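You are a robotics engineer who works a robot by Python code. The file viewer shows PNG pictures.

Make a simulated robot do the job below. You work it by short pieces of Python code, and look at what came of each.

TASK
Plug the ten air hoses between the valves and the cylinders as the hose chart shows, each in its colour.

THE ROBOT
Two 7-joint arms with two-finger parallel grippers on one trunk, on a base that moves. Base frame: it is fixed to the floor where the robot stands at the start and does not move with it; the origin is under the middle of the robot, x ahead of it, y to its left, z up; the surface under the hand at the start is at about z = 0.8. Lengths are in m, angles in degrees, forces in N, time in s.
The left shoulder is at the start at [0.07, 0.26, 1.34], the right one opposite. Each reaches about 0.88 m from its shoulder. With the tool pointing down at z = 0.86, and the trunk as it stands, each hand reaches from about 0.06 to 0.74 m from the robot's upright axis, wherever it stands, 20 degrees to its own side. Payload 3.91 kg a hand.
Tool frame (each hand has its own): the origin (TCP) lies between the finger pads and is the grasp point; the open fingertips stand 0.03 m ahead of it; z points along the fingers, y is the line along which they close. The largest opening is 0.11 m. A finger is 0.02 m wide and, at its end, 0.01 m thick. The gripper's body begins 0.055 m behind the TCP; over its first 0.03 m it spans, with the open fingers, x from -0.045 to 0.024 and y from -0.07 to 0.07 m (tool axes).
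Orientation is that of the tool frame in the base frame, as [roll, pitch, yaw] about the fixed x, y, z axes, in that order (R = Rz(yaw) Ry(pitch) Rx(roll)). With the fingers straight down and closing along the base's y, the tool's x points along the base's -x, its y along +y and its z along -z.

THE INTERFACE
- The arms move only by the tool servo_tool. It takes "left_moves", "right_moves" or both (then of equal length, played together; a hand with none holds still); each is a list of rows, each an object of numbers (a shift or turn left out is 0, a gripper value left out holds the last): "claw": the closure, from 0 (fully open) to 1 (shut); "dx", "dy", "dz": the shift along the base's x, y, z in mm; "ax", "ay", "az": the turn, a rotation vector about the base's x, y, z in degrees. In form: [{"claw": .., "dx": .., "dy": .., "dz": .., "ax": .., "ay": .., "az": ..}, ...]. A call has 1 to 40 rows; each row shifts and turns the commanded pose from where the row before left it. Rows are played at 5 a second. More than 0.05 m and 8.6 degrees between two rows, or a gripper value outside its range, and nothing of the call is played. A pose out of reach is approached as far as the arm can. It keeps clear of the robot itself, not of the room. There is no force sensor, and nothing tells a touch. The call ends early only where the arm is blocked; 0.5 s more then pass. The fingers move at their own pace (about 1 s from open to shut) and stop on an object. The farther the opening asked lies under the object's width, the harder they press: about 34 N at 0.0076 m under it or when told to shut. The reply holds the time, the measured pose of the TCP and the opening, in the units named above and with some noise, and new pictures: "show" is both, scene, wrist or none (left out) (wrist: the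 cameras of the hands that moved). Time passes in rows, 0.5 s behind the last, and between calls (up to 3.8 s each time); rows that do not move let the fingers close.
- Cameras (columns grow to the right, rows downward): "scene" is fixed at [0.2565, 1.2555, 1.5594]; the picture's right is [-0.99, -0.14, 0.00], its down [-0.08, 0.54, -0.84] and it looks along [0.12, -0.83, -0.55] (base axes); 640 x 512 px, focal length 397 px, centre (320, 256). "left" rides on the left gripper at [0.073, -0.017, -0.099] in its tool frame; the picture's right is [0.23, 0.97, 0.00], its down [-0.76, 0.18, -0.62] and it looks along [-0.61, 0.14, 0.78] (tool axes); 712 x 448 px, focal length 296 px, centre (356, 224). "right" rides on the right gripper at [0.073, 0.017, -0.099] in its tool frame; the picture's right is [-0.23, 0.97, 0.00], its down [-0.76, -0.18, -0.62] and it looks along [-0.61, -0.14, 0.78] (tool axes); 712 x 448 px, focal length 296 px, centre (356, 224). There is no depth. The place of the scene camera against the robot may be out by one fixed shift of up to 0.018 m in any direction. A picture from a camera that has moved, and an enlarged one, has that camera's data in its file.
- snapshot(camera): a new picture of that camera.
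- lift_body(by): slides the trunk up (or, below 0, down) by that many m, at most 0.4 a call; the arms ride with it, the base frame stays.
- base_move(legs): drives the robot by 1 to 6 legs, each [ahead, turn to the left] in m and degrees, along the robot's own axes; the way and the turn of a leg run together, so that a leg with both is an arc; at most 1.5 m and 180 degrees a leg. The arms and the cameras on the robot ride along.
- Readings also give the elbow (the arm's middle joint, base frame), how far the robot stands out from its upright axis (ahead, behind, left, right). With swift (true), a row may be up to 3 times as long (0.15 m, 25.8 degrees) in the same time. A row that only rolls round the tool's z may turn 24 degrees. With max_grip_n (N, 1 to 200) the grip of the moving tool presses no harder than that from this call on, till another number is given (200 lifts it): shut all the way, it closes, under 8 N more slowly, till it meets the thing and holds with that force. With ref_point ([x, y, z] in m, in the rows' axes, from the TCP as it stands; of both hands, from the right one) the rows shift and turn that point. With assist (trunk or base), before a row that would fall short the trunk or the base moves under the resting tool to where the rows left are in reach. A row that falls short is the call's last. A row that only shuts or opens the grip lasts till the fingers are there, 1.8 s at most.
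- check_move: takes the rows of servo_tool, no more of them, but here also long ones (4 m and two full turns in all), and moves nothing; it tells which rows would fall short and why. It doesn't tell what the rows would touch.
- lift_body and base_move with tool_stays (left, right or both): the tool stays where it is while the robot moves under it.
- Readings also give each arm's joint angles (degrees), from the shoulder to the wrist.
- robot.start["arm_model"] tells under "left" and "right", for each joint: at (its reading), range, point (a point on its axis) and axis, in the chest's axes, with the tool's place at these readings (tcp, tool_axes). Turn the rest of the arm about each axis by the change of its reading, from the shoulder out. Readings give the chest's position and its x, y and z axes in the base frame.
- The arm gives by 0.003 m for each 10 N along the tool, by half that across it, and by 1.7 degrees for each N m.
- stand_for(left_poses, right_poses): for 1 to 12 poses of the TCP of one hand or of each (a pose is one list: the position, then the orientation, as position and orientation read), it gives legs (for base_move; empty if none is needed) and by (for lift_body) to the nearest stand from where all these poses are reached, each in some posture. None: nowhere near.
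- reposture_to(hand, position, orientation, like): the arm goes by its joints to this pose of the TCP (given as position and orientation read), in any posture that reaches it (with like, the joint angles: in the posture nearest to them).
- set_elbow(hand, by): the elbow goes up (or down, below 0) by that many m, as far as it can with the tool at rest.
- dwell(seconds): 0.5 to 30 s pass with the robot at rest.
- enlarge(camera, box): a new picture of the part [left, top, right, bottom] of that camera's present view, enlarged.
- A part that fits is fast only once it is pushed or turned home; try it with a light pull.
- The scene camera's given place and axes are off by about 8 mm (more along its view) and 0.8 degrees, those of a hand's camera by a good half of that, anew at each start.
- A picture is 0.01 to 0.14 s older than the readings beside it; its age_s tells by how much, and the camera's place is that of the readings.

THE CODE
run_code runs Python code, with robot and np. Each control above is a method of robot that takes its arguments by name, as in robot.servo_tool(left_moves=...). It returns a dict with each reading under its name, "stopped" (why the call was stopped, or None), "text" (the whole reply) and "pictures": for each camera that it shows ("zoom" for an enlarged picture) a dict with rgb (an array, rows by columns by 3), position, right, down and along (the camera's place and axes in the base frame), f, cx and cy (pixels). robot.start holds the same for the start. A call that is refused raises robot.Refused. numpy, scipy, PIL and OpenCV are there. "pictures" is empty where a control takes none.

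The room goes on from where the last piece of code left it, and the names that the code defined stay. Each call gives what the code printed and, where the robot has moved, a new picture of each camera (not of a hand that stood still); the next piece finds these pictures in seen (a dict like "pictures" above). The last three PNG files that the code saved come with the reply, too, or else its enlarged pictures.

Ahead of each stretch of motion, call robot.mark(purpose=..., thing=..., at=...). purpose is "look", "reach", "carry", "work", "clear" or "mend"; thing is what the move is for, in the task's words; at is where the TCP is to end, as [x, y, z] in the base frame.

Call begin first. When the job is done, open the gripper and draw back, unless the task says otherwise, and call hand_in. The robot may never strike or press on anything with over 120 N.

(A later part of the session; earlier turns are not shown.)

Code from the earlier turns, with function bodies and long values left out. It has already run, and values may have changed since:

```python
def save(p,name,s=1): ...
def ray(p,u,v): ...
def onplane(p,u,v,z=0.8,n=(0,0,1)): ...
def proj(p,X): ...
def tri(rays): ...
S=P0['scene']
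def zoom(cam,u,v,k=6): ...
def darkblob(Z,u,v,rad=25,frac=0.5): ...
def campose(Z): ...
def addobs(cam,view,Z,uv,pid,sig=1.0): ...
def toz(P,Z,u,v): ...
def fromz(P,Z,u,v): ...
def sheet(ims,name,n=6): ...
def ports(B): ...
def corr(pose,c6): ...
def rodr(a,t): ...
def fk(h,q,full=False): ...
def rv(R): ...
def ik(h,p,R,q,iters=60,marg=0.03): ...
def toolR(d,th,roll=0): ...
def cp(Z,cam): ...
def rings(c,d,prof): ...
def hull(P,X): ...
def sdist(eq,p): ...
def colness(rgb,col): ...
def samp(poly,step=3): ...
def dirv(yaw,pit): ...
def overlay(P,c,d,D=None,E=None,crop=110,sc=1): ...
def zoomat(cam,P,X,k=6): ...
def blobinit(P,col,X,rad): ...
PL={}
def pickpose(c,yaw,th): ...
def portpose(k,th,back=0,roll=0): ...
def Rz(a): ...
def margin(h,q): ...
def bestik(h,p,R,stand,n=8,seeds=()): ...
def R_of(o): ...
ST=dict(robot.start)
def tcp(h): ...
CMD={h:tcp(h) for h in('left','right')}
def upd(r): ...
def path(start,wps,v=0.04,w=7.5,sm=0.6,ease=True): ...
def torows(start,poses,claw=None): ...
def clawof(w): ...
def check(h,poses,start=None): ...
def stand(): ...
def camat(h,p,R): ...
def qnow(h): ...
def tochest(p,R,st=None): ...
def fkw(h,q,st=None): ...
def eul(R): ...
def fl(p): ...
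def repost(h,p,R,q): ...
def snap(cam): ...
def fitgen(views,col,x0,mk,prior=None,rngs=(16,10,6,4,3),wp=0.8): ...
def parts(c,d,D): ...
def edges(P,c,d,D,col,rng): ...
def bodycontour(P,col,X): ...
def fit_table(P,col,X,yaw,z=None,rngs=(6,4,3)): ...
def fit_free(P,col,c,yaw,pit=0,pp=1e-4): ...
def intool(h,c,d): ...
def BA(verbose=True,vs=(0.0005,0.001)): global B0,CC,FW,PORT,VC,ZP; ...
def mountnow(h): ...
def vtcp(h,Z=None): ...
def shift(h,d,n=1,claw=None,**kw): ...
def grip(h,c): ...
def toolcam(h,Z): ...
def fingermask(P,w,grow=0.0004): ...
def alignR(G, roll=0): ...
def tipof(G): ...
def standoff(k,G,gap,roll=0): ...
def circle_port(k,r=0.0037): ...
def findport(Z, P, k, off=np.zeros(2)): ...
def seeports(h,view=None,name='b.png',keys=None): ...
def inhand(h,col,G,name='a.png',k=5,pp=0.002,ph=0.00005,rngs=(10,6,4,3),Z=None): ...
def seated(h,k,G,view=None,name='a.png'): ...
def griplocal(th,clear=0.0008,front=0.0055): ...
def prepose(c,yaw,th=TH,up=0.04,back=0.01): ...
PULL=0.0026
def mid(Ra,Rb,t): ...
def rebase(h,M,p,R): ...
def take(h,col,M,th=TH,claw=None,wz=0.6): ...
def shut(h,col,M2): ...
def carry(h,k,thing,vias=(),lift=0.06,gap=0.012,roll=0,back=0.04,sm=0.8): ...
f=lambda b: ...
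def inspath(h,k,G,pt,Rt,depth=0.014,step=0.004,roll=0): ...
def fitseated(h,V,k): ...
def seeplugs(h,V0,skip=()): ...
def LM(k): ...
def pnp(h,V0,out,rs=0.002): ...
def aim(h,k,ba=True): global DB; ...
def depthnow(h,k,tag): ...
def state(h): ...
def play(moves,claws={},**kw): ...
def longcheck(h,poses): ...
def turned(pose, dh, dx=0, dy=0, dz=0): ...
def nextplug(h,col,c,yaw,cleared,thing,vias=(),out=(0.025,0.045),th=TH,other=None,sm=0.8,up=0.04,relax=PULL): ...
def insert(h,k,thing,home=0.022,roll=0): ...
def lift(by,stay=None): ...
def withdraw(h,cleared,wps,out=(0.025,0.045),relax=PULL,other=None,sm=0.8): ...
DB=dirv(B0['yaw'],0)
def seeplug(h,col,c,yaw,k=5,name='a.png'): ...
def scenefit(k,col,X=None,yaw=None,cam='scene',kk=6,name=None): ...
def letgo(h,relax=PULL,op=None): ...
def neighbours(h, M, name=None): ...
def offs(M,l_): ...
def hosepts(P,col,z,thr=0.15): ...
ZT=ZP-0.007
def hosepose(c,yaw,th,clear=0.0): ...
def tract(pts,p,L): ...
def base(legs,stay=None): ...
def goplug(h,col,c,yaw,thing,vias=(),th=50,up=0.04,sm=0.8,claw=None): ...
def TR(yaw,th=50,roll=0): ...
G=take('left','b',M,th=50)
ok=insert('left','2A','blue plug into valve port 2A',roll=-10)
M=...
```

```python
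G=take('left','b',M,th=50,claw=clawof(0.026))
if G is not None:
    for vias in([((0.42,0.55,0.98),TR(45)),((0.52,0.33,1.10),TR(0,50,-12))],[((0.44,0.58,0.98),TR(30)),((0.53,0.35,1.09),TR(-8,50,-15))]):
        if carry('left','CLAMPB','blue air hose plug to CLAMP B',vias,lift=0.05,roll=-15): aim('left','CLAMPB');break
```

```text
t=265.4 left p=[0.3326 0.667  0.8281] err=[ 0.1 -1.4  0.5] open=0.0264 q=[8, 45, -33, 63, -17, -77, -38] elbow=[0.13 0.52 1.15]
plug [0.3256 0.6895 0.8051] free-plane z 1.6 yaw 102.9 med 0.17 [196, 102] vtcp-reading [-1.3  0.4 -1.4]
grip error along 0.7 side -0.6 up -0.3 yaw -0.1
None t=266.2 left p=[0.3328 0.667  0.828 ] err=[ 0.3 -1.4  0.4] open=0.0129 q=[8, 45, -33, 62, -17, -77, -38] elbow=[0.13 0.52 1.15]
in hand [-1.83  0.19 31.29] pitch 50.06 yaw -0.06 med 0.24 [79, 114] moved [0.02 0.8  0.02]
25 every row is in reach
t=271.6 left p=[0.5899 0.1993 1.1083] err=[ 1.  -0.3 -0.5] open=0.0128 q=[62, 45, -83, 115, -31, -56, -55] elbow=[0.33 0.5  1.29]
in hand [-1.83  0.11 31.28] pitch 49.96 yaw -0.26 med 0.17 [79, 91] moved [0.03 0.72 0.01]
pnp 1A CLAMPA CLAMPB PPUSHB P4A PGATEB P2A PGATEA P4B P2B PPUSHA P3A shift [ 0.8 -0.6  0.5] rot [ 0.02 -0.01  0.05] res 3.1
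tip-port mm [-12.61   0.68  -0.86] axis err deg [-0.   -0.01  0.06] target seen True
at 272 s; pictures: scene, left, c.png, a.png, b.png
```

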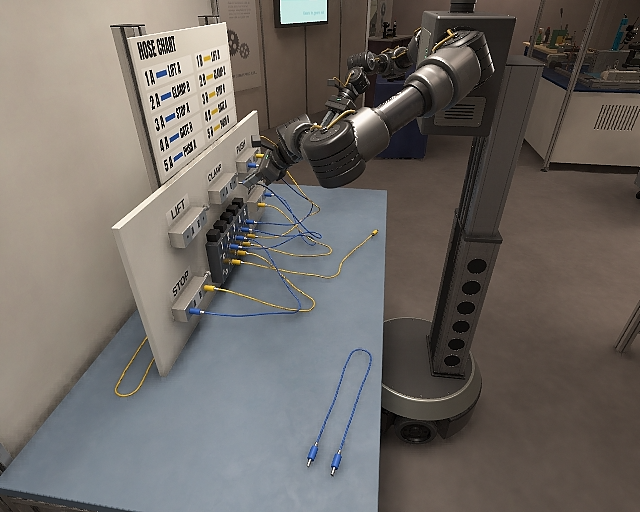

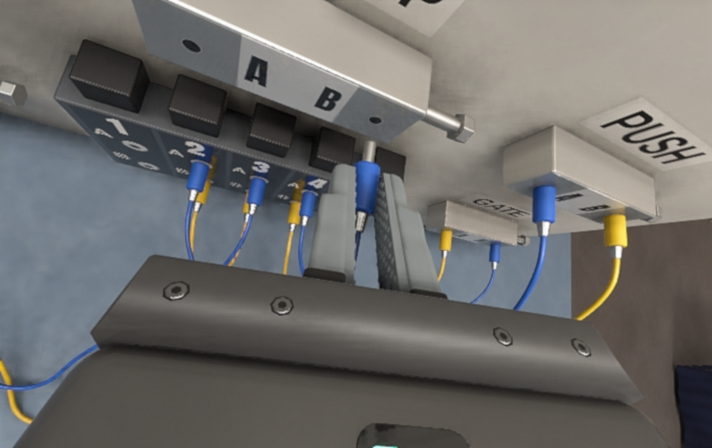

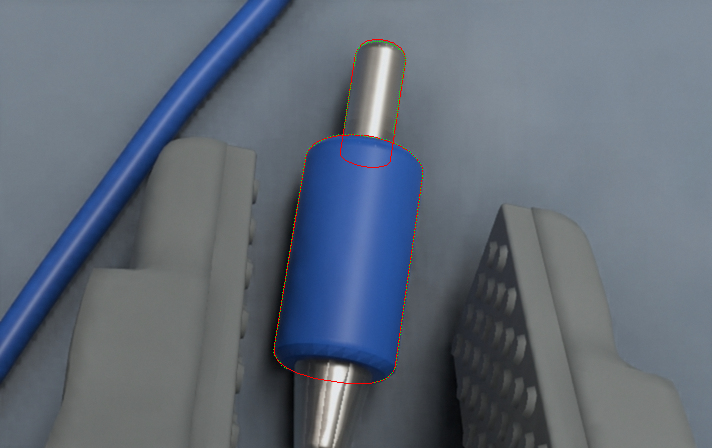

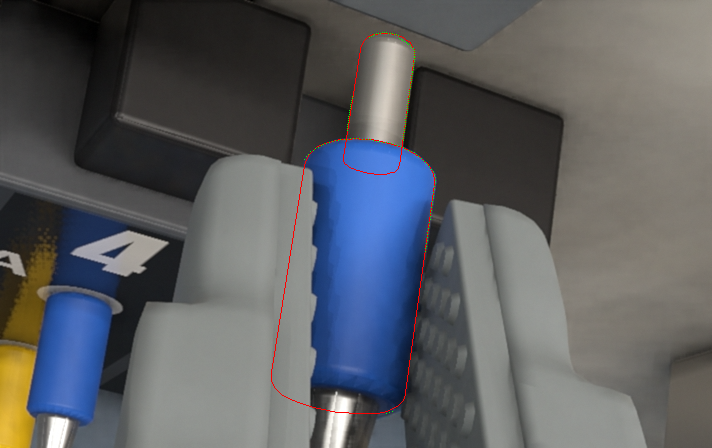

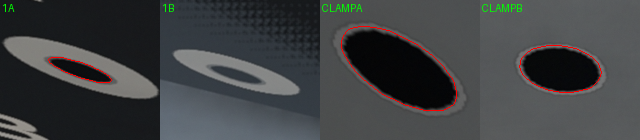

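```python
ok=insert('left','CLAMPB','blue plug into CLAMP B',roll=-15);print(ok)
scenefit('y6','y')
save(zoom('scene',305,245,3.3),'b.png',1.6)
```

```text
tip-port mm [-12.61   0.68  -0.86] turn [-0.07 -0.01  0.06]
t=273.3 left p=[0.6061 0.1983 1.1096] err=[-3.4 -0.4  0. ] open=0.0128 q=[63, 44, -82, 111, -32, -53, -55] elbow=[0.33 0.5  1.29]
pnp 1A 1B CLAMPA PPUSHB P4A PGATEB P2A PGATEA P4B P2B PPUSHA P3A shift [ 0.5 -0.   0. ] rot [-0.11 -0.02  0.07] res 0.7
in hand [-1.82  0.11 31.26] pitch 49.96 yaw -0.33 med 0.24 [82, 64] moved [ 0.01  0.   -0.02]
== in depth 5.15 side 0.03 up 0.15
t=274.3 left p=[0.6159 0.1995 1.1096] err=[-7.6  1.1  0. ] open=0.0129 q=[63, 43, -82, 109, -32, -52, -56] elbow=[0.34 0.49 1.29]
pnp 1A 1B CLAMPA P4A P2A PGATEA P4B PPUSHA P3A shift [0.6 0.6 0.7] rot [-0.01  0.   -0.02] res 0.4
in hand [-1.87  0.09 31.22] pitch 49.95 yaw -0.02 med 0.25 [82, 2] moved [-0.04 -0.02 -0.06]
== home depth 14.34 side -0.16 up 0.07
t=275.1 left p=[0.6156 0.1993 1.1092] err=[ 2.5  0.7 -0.4] open=0.0128 q=[63, 43, -82, 110, -31, -53, -56] elbow=[0.33 0.5  1.29]
pnp 1A 1B CLAMPA P4A P2A PGATEA P4B PPUSHA P3A shift [ 0.9 -0.7  0.1] rot [-0.06 -0.06  0.05] res 0.5
in hand [-1.85  0.09 31.24] pitch 49.95 yaw -0.03 med 0.25 [82, 4] moved [-0.02 -0.02 -0.04]
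== pull depth 14.31 side -0.12 up 0.10
True
y6 [ 0.2235 -0.0576  0.805 ] -117.8 0.19
at 275 s; pictures: scene, left, a.png, b.png
```

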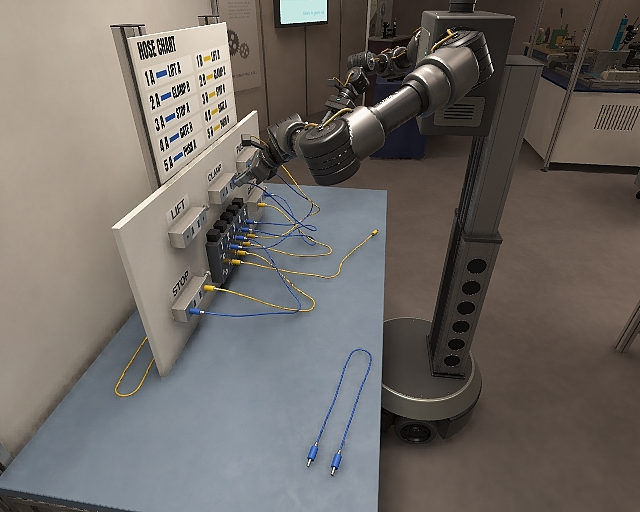

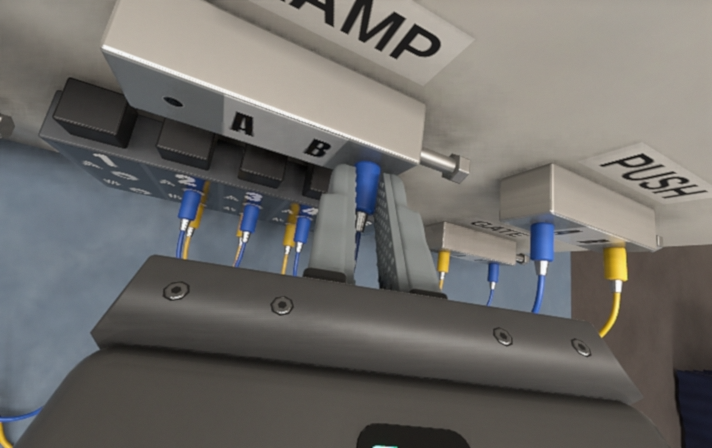

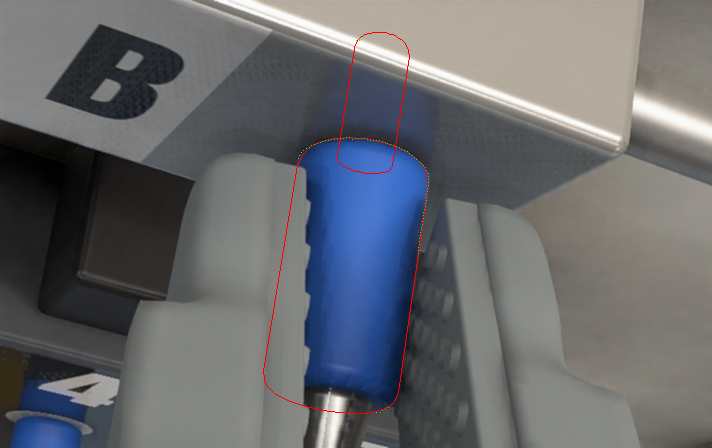

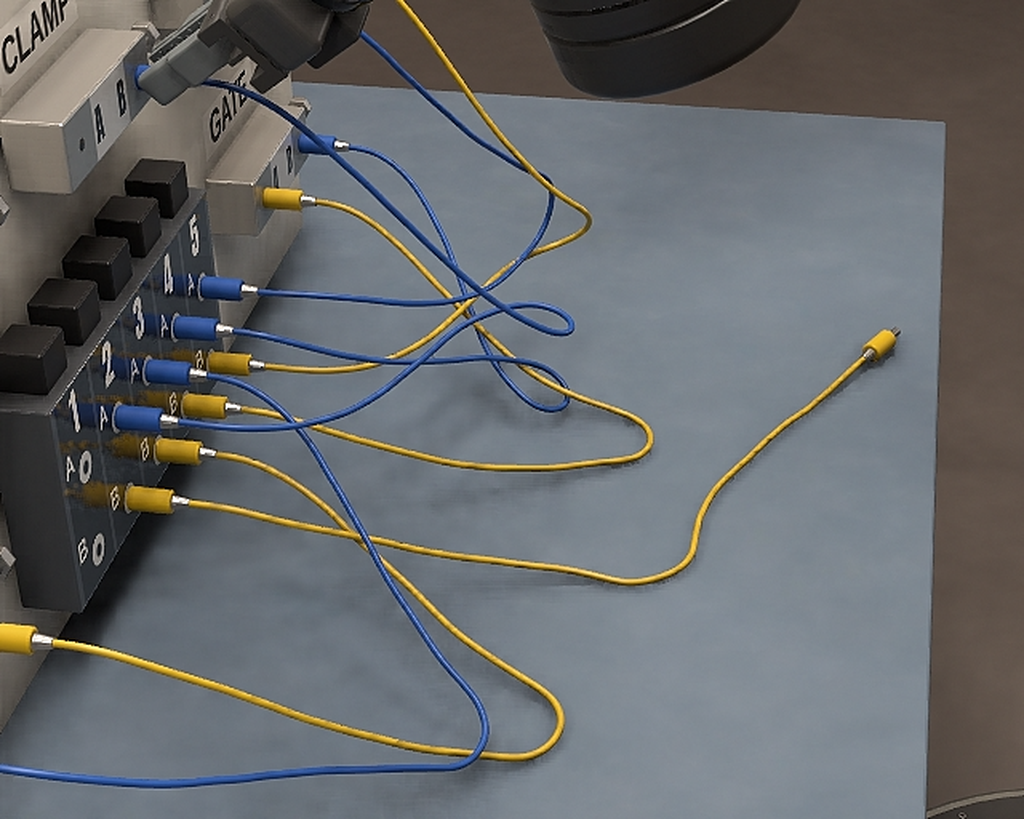

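```python
for vias in [[((0.45,0.17,1.11),TR(-40,48,-5)),((0.29,0.03,0.97),TR(-105))],[((0.45,0.17,1.11),TR(-30,42,-10)),((0.31,0.03,0.98),TR(-95,45))]]:
    M=nextplug('left','y',*PL['y6'],'blue plug in CLAMP B','yellow air hose, second plug (for CLAMP A)',vias,th=50,out=(0.03,0.035))
    if M is not None or ST['left_opening']>0.02: break
```

```text
24 every row is in reach
t=281.5 left p=[ 0.2386 -0.0293  0.8673] err=[ 0.2 -0.1  1. ] open=0.0298 q=[42, 19, -103, 92, -31, -2, -156] elbow=[0.31 0.36 1.15]
plug [ 0.2214 -0.0565  0.8038] free-plane z 0.1 yaw -117.6 med 0.09 [171, 69] vtcp-reading [-1.2  0.3 -3. ]
at 282 s; pictures: scene, left, a.png
```

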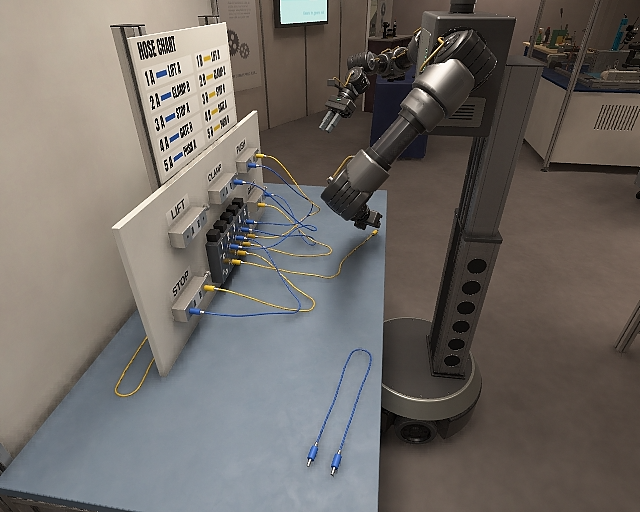

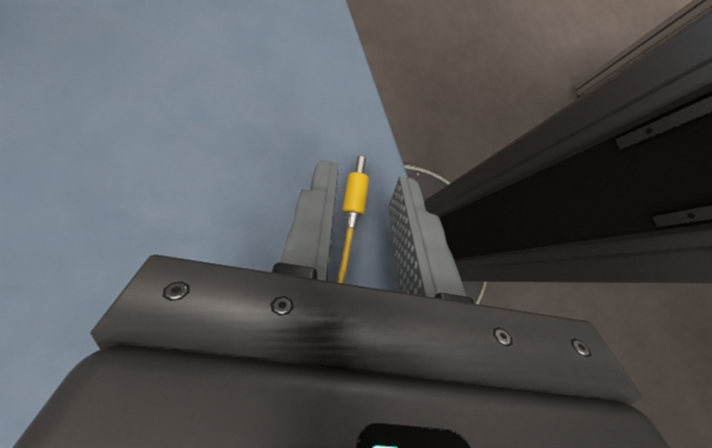

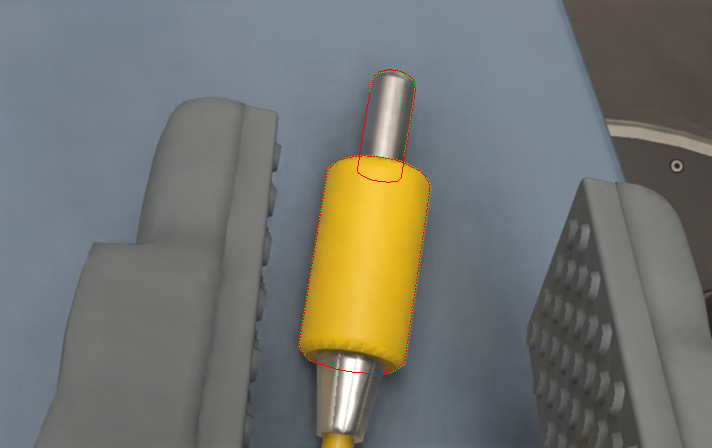

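```python
G=take('left','y',M,th=50)
if G is not None:
    for vias in([((0.32,0.11,0.98),TR(-80)),((0.45,0.28,1.11),TR(-20,48,-12))],[((0.35,0.12,0.98),TR(-70,45)),((0.48,0.29,1.11),TR(-15,45,-15))]):
        if carry('left','CLAMPA','yellow air hose plug to CLAMP A',vias,lift=0.05,roll=-15): aim('left','CLAMPA');break
```

```text
t=282.8 left p=[ 0.2327 -0.0397  0.827 ] err=[ 0.  -2.7  0. ] open=0.0298 q=[39, 16, -104, 83, -29, 2, -160] elbow=[0.3  0.33 1.13]
plug [ 0.2234 -0.0569  0.805 ] free-plane z 0.5 yaw -117.6 med 0.18 [196, 80] vtcp-reading [ 1.5  2.  -0.4]
grip error along -0.0 side 0.7 up -0.3 yaw -0.2
None t=283.6 left p=[ 0.233  -0.0374  0.8271] err=[ 0.3 -0.4  0.1] open=0.0125 q=[39, 16, -104, 83, -29, 2, -160] elbow=[0.3  0.33 1.13]
in hand [-1.91  0.2  31.31] pitch 50.03 yaw -0.15 med 0.24 [80, 94] moved [ 0.44 -0.46  0.52]
23 every row is in reach
t=288.7 left p=[0.591  0.2897 1.1086] err=[ 0.2 -0.3 -0.1] open=0.0125 q=[58, 57, -78, 114, -25, -44, -64] elbow=[0.27 0.56 1.31]
in hand [-1.9   0.34 31.3 ] pitch 49.90 yaw 0.23 med 0.28 [77, 122] moved [ 0.44 -0.31  0.51]
pnp 1A 1B CLAMPA PPUSHB PGATEB P2A PGATEA P2B PCLAMPB PPUSHA PSTOPB shift [ 0.9  0.5 -0.2] rot [ 0.01 -0.01  0.07] res 0.5
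tip-port mm [-13.02   0.08  -0.44] axis err deg [-0.   -0.02  0.48] target seen True
at 289 s; pictures: scene, left, c.png, a.png, b.png
```

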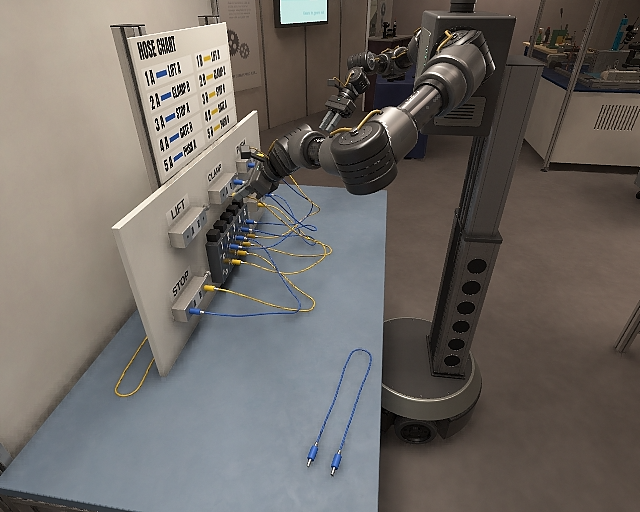

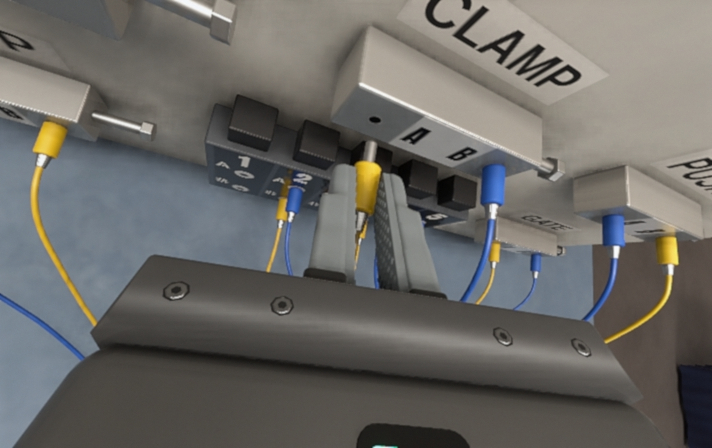

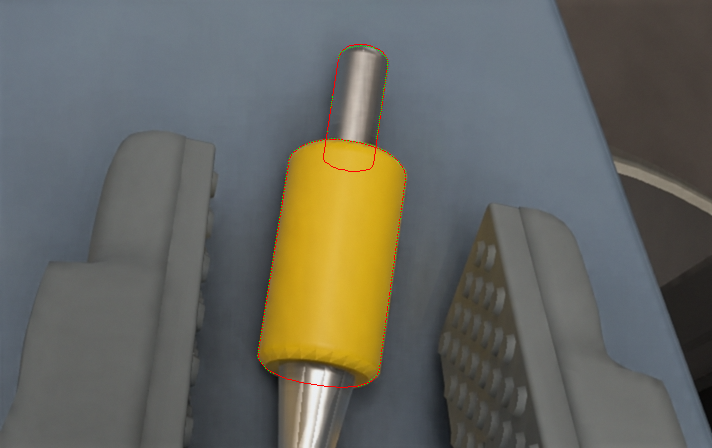

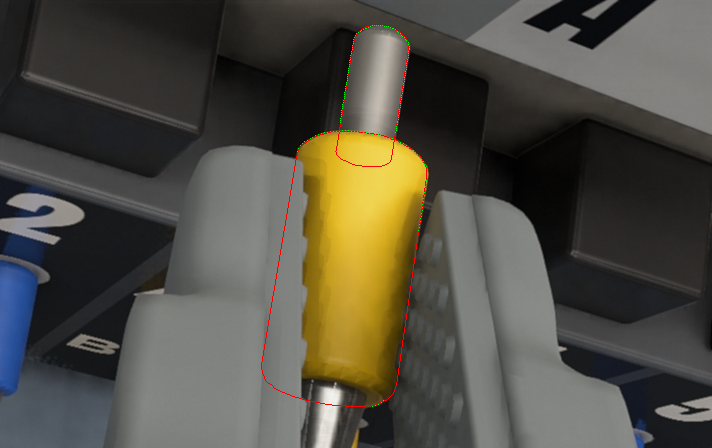

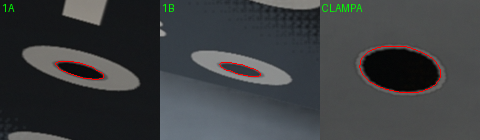

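```python
ok=insert('left','CLAMPA','yellow plug into CLAMP A',roll=-15);print(ok)
Z=zoom('scene',142,365,5);P=cp(Z,'scene');save(Z,'b.png')
HP=hosepts(P,'y',ZT+0.002,0.3);c_=HP.mean(0);a_=np.arctan2(HP[:,1]-0.66,HP[:,0]-0.785);print(HP[np.argsort(a_)][::max(1,len(HP)//28)][:,:2].round(4).tolist())
Sc=cp(S,'scene');print(onplane(Sc,164.3,375.6,ZT),onplane(Sc,159.3,375.2,ZT))
```

```text
tip-port mm [-13.02   0.08  -0.44] turn [ 0.08 -0.02  0.48]
t=290.4 left p=[0.6101 0.2889 1.1097] err=[-1.7 -0.4  0.5] open=0.0125 q=[59, 55, -78, 110, -27, -43, -64] elbow=[0.28 0.55 1.31]
pnp 1A 1B LIFTB P2A P4B P2B PCLAMPB PPUSHA PSTOPB shift [0.5 0.3 0.6] rot [-0.   -0.03  0.04] res 0.4
in hand [-1.9   0.36 31.29] pitch 49.87 yaw 0.14 med 0.23 [75, 46] moved [ 0.    0.01 -0.01]
== in depth 6.17 side 0.08 up 0.18
t=291.5 left p=[0.6179 0.2893 1.1091] err=[-7.9  0.3 -0.1] open=0.0125 q=[60, 54, -77, 108, -28, -41, -64] elbow=[0.29 0.55 1.31]
pnp 1A 1B P2A P4B P2B PCLAMPB PSTOPB shift [0.6 0.3 0.2] rot [ 0.01 -0.06 -0.01] res 0.2
in hand [-1.92  0.33 31.27] pitch 49.88 yaw -0.01 med 0.25 [76, 4] moved [-0.02 -0.01 -0.03]
== home depth 14.25 side 0.21 up 0.04
t=292.3 left p=[0.6175 0.2891 1.1086] err=[ 2.1 -0.1 -0.6] open=0.0125 q=[59, 54, -77, 109, -26, -42, -65] elbow=[0.28 0.55 1.3 ]
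pnp 1A 1B P2A P4B PCLAMPB PSTOPB shift [0.7 0.4 0.4] rot [ 0.   -0.04  0.  ] res 0.3
in hand [-1.91  0.33 31.29] pitch 49.89 yaw 0.09 med 0.28 [77, 8] moved [-0.   -0.01 -0.01]
== pull depth 14.21 side 0.05 up 0.07
True
[[0.7486, 0.6597], [0.7499, 0.6481], [0.7506, 0.6336], [0.8047, 0.567], [0.8038, 0.5812], [0.8037, 0.5945], [0.8034, 0.6041], [0.803, 0.6129], [0.8026, 0.6242], [0.8018, 0.6352], [0.8017, 0.6429], [0.8012, 0.6529], [0.8014, 0.6617], [0.8004, 0.6768], [0.7987, 0.6903], [0.7975, 0.7018], [0.7963, 0.7096], [0.7952, 0.7174], [0.7894, 0.7304], [0.7772, 0.738], [0.7659, 0.7387], [0.7584, 0.7377], [0.7515, 0.733], [0.7451, 0.723], [0.7438, 0.7156], [0.7439, 0.7045], [0.7451, 0.6903], [0.7465, 0.6763], [0.7484, 0.664]]
[0.7035 0.6717 0.798 ] [0.7157 0.6721 0.798 ]
at 292 s; pictures: scene, left, a.png, b.png
```

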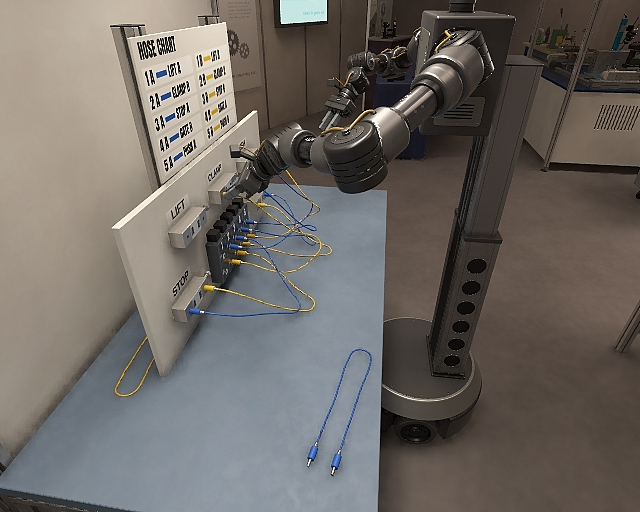

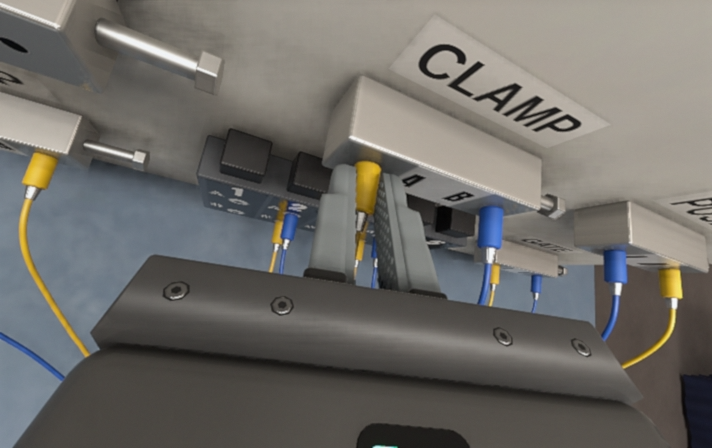

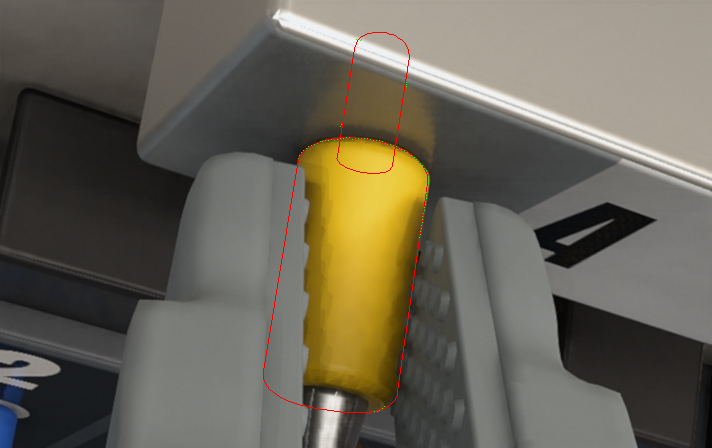

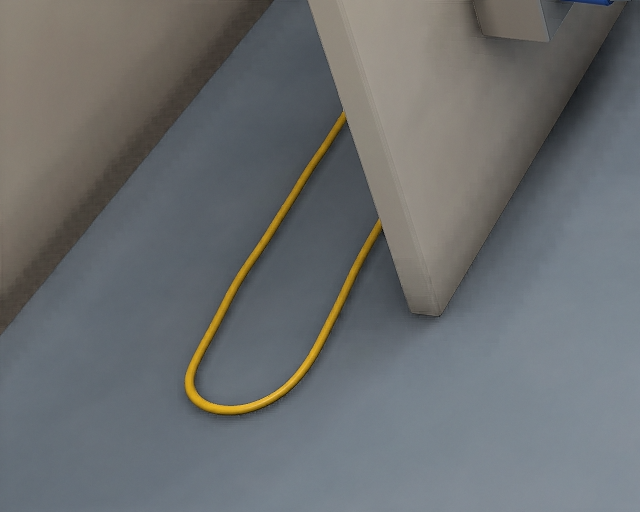

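```python
Sc=cp(S,'scene')
for uv in[(618,350),(639,330),(545,168),(639,165),(372,157),(410,157),(639,511)]: print(uv,onplane(Sc,*uv,0.0))
def tract(pts,p,L,corner=(0.716,0.672)):
    p=np.array(p,float);out=[]
    for a,b in zip(pts[:-1],pts[1:]):
        for t in np.linspace(0,1,30):
            h_=np.array(a)*(1-t)+np.array(b)*t;Lh=np.sqrt(max((L-0.25*h_[2])**2-h_[2]**2,1e-4));d=p-h_[:2]
            if np.linalg.norm(d)>Lh:p=h_[:2]+d/np.linalg.norm(d)*Lh
            out.append(p.copy())
    out=np.array(out);i=np.linalg.norm(out-corner,axis=1).argmin();return out[-1],np.degrees(np.arctan2(*(out[-1]-h_[:2])[::-1])).round(),out[i]
pts=[(0.77,0.738,0),(0.75,0.90,0.08),(0.66,0.95,0.14),(0.52,0.92,0.08),(0.38,0.86,0.01)]
print(tract(pts,(0.77,0.459),0.26),tract(pts,(0.82,0.46),0.31))
for yb,cz in[(0.22,1.2),(0.25,1.24),(0.28,1.27)]:
    s_=(0,yb,0,cz)
    print(yb,cz,[f(bestik('left',*hosepose(c,yw,th,cl),s_,8)) for c,yw,th,cl in[((0.772,0.738),-10,52,0),((0.772,0.738),-10,52,0.04),((0.75,0.90),0,55,0.08),((0.66,0.95),5,52,0.14),((0.52,0.92),10,52,0.08),((0.38,0.86),15,52,0.01)]],
      '|',[k+':'+f(bestik('left',*pickpose(*PL[k],50),(0,yb,0,1.42),8)) for k in('b1','b2')],[k+':'+f(bestik('left',*portpose(k,50,roll=-15),(0,yb,0,1.42),8)) for k in('1B','1A','LIFTA','LIFTB')])
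```

```text
(618, 350) [-1.0936 -0.4076  0.    ]
(639, 330) [-1.2818 -0.5818  0.    ]
(545, 168) [-1.6047 -3.1134  0.    ]
(639, 165) [-2.6527 -3.3418  0.    ]
(372, 157) [ 0.2425 -3.2214  0.    ]
(410, 157) [-0.1891 -3.278   0.    ]
(639, 511) [-0.7873  0.4136  0.    ]
(array([0.635 , 0.8259]), np.float64(-8.0), array([0.7634, 0.6741])) (array([0.6764, 0.7786]), np.float64(-15.0), array([0.7749, 0.6935]))
0.22 1.2 ['29', '45', '20', '28', '42', '33'] | ['b1:37', 'b2:38'] ['1B:28', '1A:49', 'LIFTA:36', 'LIFTB:28']
0.25 1.24 ['37', '47', '28', '35', '51', '30'] | ['b1:32', 'b2:30'] ['1B:28', '1A:46', 'LIFTA:35', 'LIFTB:36']
0.28 1.27 ['28', '46', '28', '56', '49', '34'] | ['b1:28', 'b2:28'] ['1B:38', '1A:38', 'LIFTA:34', 'LIFTB:36']
at 292 s; pictures: none, as the robot has not moved
```

```python
import inspect, types
names=[k for k,v in globals().items() if isinstance(v,types.FunctionType)]
for k,v in ST.items():
    if k not in('pictures','text'): print(k,v)
S=snap('scene')
from PIL import Image
Image.fromarray(S['rgb']).resize((1280,1024),Image.LANCZOS).save('s.png')
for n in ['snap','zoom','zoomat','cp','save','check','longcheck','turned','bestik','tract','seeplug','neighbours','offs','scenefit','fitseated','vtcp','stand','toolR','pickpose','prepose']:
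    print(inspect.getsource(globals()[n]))
```

```text
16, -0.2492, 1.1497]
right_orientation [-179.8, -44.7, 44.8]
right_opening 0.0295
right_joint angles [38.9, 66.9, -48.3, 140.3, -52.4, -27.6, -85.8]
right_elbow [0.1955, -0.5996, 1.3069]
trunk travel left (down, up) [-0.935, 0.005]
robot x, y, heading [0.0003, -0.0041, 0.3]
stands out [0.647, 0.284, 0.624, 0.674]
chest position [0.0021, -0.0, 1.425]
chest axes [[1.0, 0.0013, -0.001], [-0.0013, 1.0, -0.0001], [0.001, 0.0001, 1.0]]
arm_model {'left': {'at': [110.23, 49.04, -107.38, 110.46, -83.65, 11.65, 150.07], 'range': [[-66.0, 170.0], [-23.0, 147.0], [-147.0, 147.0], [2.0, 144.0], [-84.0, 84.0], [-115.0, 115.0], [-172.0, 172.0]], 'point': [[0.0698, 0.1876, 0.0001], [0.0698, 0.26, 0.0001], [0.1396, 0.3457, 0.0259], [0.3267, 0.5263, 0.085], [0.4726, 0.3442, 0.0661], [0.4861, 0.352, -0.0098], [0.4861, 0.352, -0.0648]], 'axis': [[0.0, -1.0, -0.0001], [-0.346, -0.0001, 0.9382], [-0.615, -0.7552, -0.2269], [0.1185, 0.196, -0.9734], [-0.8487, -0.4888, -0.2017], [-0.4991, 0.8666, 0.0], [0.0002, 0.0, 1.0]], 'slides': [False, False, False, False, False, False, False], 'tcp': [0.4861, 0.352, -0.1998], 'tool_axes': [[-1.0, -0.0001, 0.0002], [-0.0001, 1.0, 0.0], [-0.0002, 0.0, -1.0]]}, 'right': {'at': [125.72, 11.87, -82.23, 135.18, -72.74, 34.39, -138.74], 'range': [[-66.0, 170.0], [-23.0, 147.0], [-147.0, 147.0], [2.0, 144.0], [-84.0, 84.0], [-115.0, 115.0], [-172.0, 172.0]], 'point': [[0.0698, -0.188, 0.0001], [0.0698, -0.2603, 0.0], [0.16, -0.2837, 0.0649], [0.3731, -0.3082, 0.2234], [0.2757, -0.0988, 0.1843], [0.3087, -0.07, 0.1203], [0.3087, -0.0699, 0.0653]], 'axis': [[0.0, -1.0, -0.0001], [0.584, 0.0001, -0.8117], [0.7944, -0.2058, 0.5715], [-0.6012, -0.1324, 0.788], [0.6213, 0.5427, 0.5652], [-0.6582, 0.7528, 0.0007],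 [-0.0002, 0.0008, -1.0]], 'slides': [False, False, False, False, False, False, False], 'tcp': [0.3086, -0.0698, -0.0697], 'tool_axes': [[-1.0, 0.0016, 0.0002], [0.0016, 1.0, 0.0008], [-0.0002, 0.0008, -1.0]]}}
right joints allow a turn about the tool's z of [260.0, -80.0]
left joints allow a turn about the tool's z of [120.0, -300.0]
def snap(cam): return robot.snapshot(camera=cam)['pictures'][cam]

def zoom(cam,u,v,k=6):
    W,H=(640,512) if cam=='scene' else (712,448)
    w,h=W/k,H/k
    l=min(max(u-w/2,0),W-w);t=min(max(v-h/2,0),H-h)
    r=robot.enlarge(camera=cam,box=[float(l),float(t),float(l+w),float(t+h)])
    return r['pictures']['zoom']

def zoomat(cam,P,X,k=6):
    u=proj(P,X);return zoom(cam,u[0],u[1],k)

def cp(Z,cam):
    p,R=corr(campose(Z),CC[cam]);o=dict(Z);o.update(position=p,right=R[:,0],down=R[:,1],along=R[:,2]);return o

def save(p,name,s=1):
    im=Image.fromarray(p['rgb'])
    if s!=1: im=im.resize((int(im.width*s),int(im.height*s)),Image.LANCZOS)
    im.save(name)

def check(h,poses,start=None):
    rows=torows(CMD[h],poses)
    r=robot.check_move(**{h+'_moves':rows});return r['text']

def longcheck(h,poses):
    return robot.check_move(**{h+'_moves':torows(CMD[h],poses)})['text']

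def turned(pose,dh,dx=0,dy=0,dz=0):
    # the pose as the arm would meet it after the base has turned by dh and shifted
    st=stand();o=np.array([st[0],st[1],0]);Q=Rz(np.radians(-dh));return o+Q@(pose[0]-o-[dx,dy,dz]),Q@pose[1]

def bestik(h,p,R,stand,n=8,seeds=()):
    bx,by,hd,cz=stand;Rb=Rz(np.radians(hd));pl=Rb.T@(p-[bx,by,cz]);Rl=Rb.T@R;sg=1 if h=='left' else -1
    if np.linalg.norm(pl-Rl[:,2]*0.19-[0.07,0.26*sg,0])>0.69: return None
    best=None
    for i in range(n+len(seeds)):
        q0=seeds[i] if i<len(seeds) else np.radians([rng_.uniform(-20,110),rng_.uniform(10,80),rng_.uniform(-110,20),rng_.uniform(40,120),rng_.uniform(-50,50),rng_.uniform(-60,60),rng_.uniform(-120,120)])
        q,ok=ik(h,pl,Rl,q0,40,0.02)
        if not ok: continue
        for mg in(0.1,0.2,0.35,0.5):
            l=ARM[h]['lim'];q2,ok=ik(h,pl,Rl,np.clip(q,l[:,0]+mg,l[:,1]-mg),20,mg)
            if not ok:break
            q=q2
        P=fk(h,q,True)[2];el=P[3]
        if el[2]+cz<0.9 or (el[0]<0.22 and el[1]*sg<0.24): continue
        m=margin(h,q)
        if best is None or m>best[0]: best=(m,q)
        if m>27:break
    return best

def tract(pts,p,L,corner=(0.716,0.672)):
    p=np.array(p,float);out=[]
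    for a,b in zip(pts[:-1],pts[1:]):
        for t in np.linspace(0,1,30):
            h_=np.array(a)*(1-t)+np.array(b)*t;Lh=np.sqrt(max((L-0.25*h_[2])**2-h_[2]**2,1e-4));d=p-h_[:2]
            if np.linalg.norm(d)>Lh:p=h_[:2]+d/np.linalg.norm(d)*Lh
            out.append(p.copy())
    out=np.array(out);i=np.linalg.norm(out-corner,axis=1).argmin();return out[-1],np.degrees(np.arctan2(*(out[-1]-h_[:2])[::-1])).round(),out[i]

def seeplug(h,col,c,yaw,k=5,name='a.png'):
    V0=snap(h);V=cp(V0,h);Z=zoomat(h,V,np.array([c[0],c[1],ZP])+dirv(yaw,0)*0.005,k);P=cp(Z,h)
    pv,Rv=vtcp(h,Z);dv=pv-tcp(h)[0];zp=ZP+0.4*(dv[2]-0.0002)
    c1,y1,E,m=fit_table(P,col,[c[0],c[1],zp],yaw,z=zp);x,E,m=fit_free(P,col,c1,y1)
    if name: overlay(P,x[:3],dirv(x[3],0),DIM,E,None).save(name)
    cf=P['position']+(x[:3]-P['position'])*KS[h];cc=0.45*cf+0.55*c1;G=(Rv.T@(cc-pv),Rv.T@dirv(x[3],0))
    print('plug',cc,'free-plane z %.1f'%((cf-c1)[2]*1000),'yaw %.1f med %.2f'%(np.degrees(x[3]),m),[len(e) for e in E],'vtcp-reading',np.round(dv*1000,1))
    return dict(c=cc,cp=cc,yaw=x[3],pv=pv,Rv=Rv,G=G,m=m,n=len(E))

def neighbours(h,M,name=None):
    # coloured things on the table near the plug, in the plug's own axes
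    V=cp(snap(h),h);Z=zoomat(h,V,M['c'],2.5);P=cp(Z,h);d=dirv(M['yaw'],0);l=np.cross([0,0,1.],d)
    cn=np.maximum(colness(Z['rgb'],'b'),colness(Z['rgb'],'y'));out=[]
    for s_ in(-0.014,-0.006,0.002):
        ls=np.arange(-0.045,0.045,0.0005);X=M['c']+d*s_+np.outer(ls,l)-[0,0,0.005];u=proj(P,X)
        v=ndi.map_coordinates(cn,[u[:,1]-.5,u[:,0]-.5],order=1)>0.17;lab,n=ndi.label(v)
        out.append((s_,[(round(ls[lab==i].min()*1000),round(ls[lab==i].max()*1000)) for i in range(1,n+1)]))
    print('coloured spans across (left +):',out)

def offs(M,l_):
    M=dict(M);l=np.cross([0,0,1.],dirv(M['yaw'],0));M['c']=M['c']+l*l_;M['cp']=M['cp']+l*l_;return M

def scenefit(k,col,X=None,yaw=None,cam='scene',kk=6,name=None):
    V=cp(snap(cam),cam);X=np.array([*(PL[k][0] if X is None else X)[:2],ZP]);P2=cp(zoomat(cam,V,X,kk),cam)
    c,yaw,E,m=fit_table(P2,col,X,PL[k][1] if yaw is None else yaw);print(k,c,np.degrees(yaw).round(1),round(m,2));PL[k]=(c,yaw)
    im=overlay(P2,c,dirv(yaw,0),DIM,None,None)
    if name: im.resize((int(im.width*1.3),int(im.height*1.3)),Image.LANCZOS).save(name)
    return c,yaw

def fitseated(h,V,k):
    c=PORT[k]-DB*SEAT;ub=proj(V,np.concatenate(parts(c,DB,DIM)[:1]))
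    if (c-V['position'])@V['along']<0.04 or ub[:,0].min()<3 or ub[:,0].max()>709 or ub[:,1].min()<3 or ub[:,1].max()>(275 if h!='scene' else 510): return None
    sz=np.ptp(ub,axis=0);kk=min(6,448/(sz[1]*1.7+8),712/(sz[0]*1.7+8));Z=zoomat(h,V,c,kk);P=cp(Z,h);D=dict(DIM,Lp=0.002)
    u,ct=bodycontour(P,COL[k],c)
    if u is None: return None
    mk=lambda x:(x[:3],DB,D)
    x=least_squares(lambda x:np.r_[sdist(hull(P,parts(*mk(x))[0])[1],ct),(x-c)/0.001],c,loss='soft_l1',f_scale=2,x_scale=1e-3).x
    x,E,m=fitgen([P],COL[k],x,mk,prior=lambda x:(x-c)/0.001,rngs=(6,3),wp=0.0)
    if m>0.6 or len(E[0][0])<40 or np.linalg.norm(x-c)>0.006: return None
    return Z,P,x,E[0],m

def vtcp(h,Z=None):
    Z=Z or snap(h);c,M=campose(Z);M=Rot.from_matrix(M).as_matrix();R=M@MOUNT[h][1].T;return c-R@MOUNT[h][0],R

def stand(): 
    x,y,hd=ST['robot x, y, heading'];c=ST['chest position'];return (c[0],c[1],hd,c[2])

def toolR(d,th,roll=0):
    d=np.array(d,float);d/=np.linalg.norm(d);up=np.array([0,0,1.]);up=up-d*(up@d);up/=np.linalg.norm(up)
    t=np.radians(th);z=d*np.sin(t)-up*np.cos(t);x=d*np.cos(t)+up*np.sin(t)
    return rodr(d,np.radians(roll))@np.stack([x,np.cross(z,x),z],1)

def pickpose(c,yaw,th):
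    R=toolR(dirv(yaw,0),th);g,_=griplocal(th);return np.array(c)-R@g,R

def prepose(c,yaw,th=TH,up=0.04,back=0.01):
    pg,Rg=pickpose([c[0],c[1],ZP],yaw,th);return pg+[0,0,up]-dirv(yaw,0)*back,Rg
at 292 s; pictures: s.png
```

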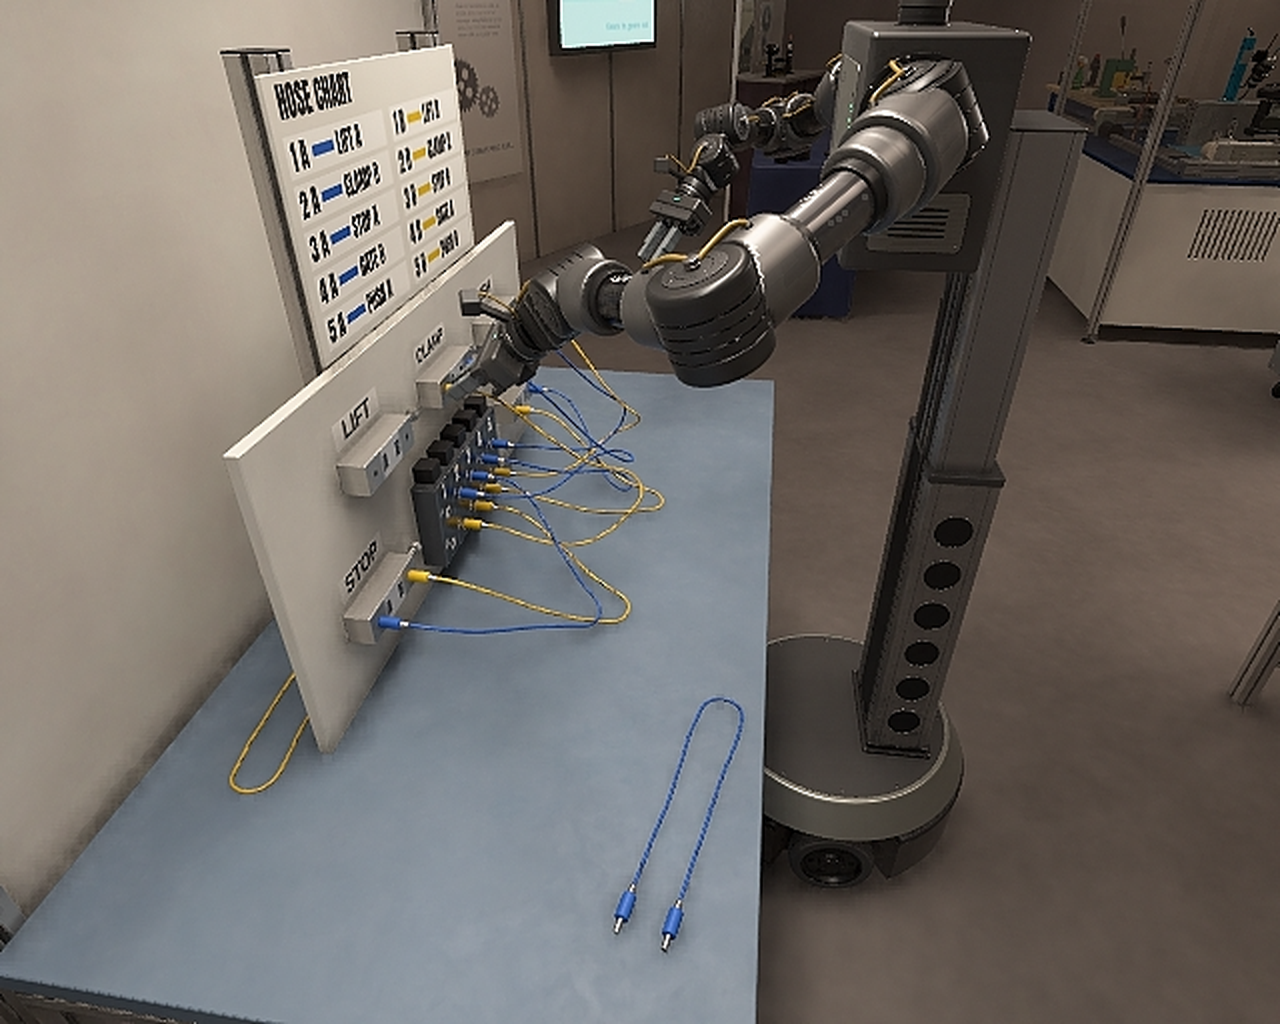

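```python
Z=zoom('scene',185,95,3.2);save(Z,'chart.png',1.5)
psR=path(CMD['right'],[(np.array([0.28,-0.42,1.10]),TR(60,40))],sm=0.8)
print(len(psR),check('right',psR))
p0,R0_=CMD['left'];p0=p0+DB*PULL
upv=R0_[:,0]-DB*(R0_[:,0]@DB);upv/=np.linalg.norm(upv);po=p0-DB*0.03+upv*0.035
ps=path((p0,R0_),[(po,R0_,0.02),(np.array([0.50,0.38,1.16]),mid(R0_,TR(-10,52),0.5)),(np.array([0.46,0.52,1.15]),TR(-10,52))],sm=0.8)
print(len(ps),check('left',ps))
print(ST['left_joint angles'],ST['left_elbow'])
for cz in (1.24,1.27,1.30,1.33):
    b=bestik('left',*hosepose((0.772,0.738),-10,52,-0.0004),(0,0.26,0,cz));print(cz,None if b is None else (round(b[0],1),np.degrees(b[1]).round()))
```

```text
9 every row is in reach
12 every row is in reach
[58.8, 54.2, -77.2, 108.8, -26.4, -42.5, -64.9] [0.2812, 0.5502, 1.3028]
1.24 (np.float64(34.2), array([  69.,   40., -113.,   43.,    0.,    7.,  -79.]))
1.27 (np.float64(31.7), array([ 61.,  36., -98.,  34.,  -4.,  11., -90.]))
1.3 None
1.33 None
at 292 s; pictures: scene, chart.png
```

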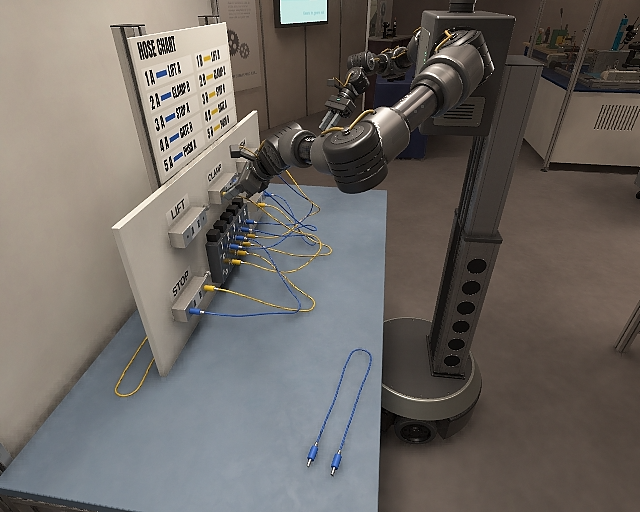

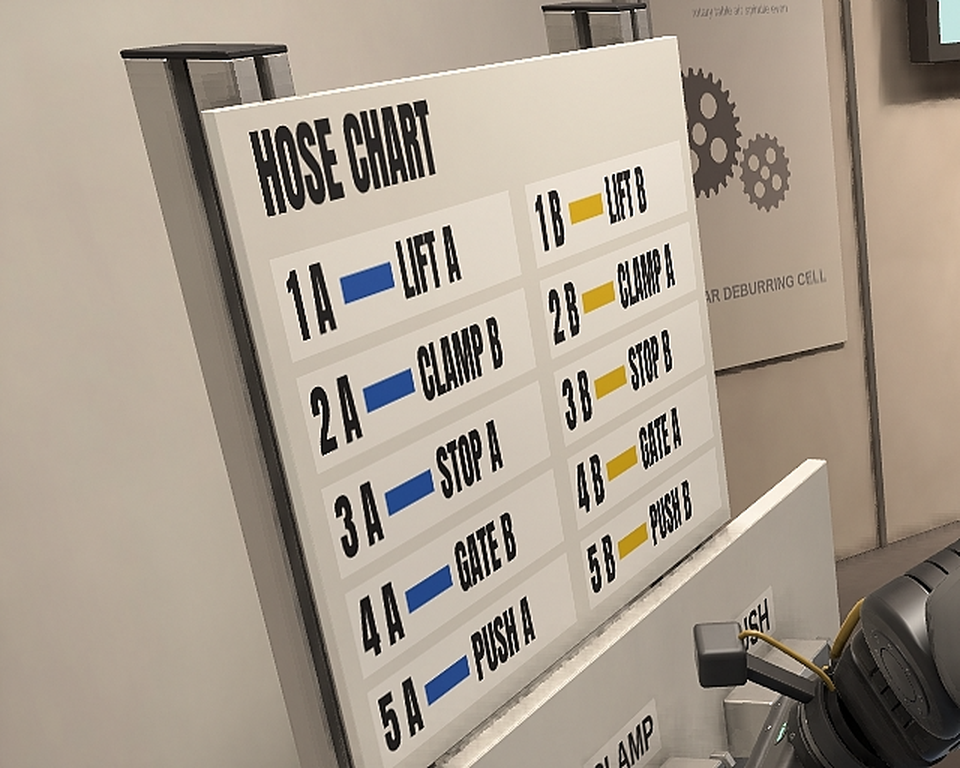

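```python
ok=withdraw('left','yellow plug in CLAMP A',[((0.50,0.38,1.16),0.5),((0.46,0.52,1.15),TR(-10,52))],out=(0.03,0.035),other={'right':psR})
print(ok,ST['left_elbow'],ST['right_elbow'],ST['stands out'])
```

```text
12 every row is in reach
t=296.0 left p=[0.4593 0.5186 1.1501] err=[-0.7 -1.4  0.1] open=0.0303 q=[46, 96, -78, 119, -6, -15, -92] elbow=[0.07 0.64 1.44]
t=296.0 right p=[ 0.2814 -0.4191  1.1024] err=[1.4 0.9 2.4] open=0.0295 q=[10, 105, -65, 130, -6, 8, -132] elbow=[ 0.08 -0.63  1.5 ]
True [0.0674, 0.6382, 1.4353] [0.0755, -0.6333, 1.4989] [0.494, 0.284, 0.706, 0.704]
at 296 s; pictures: scene, right, left
```

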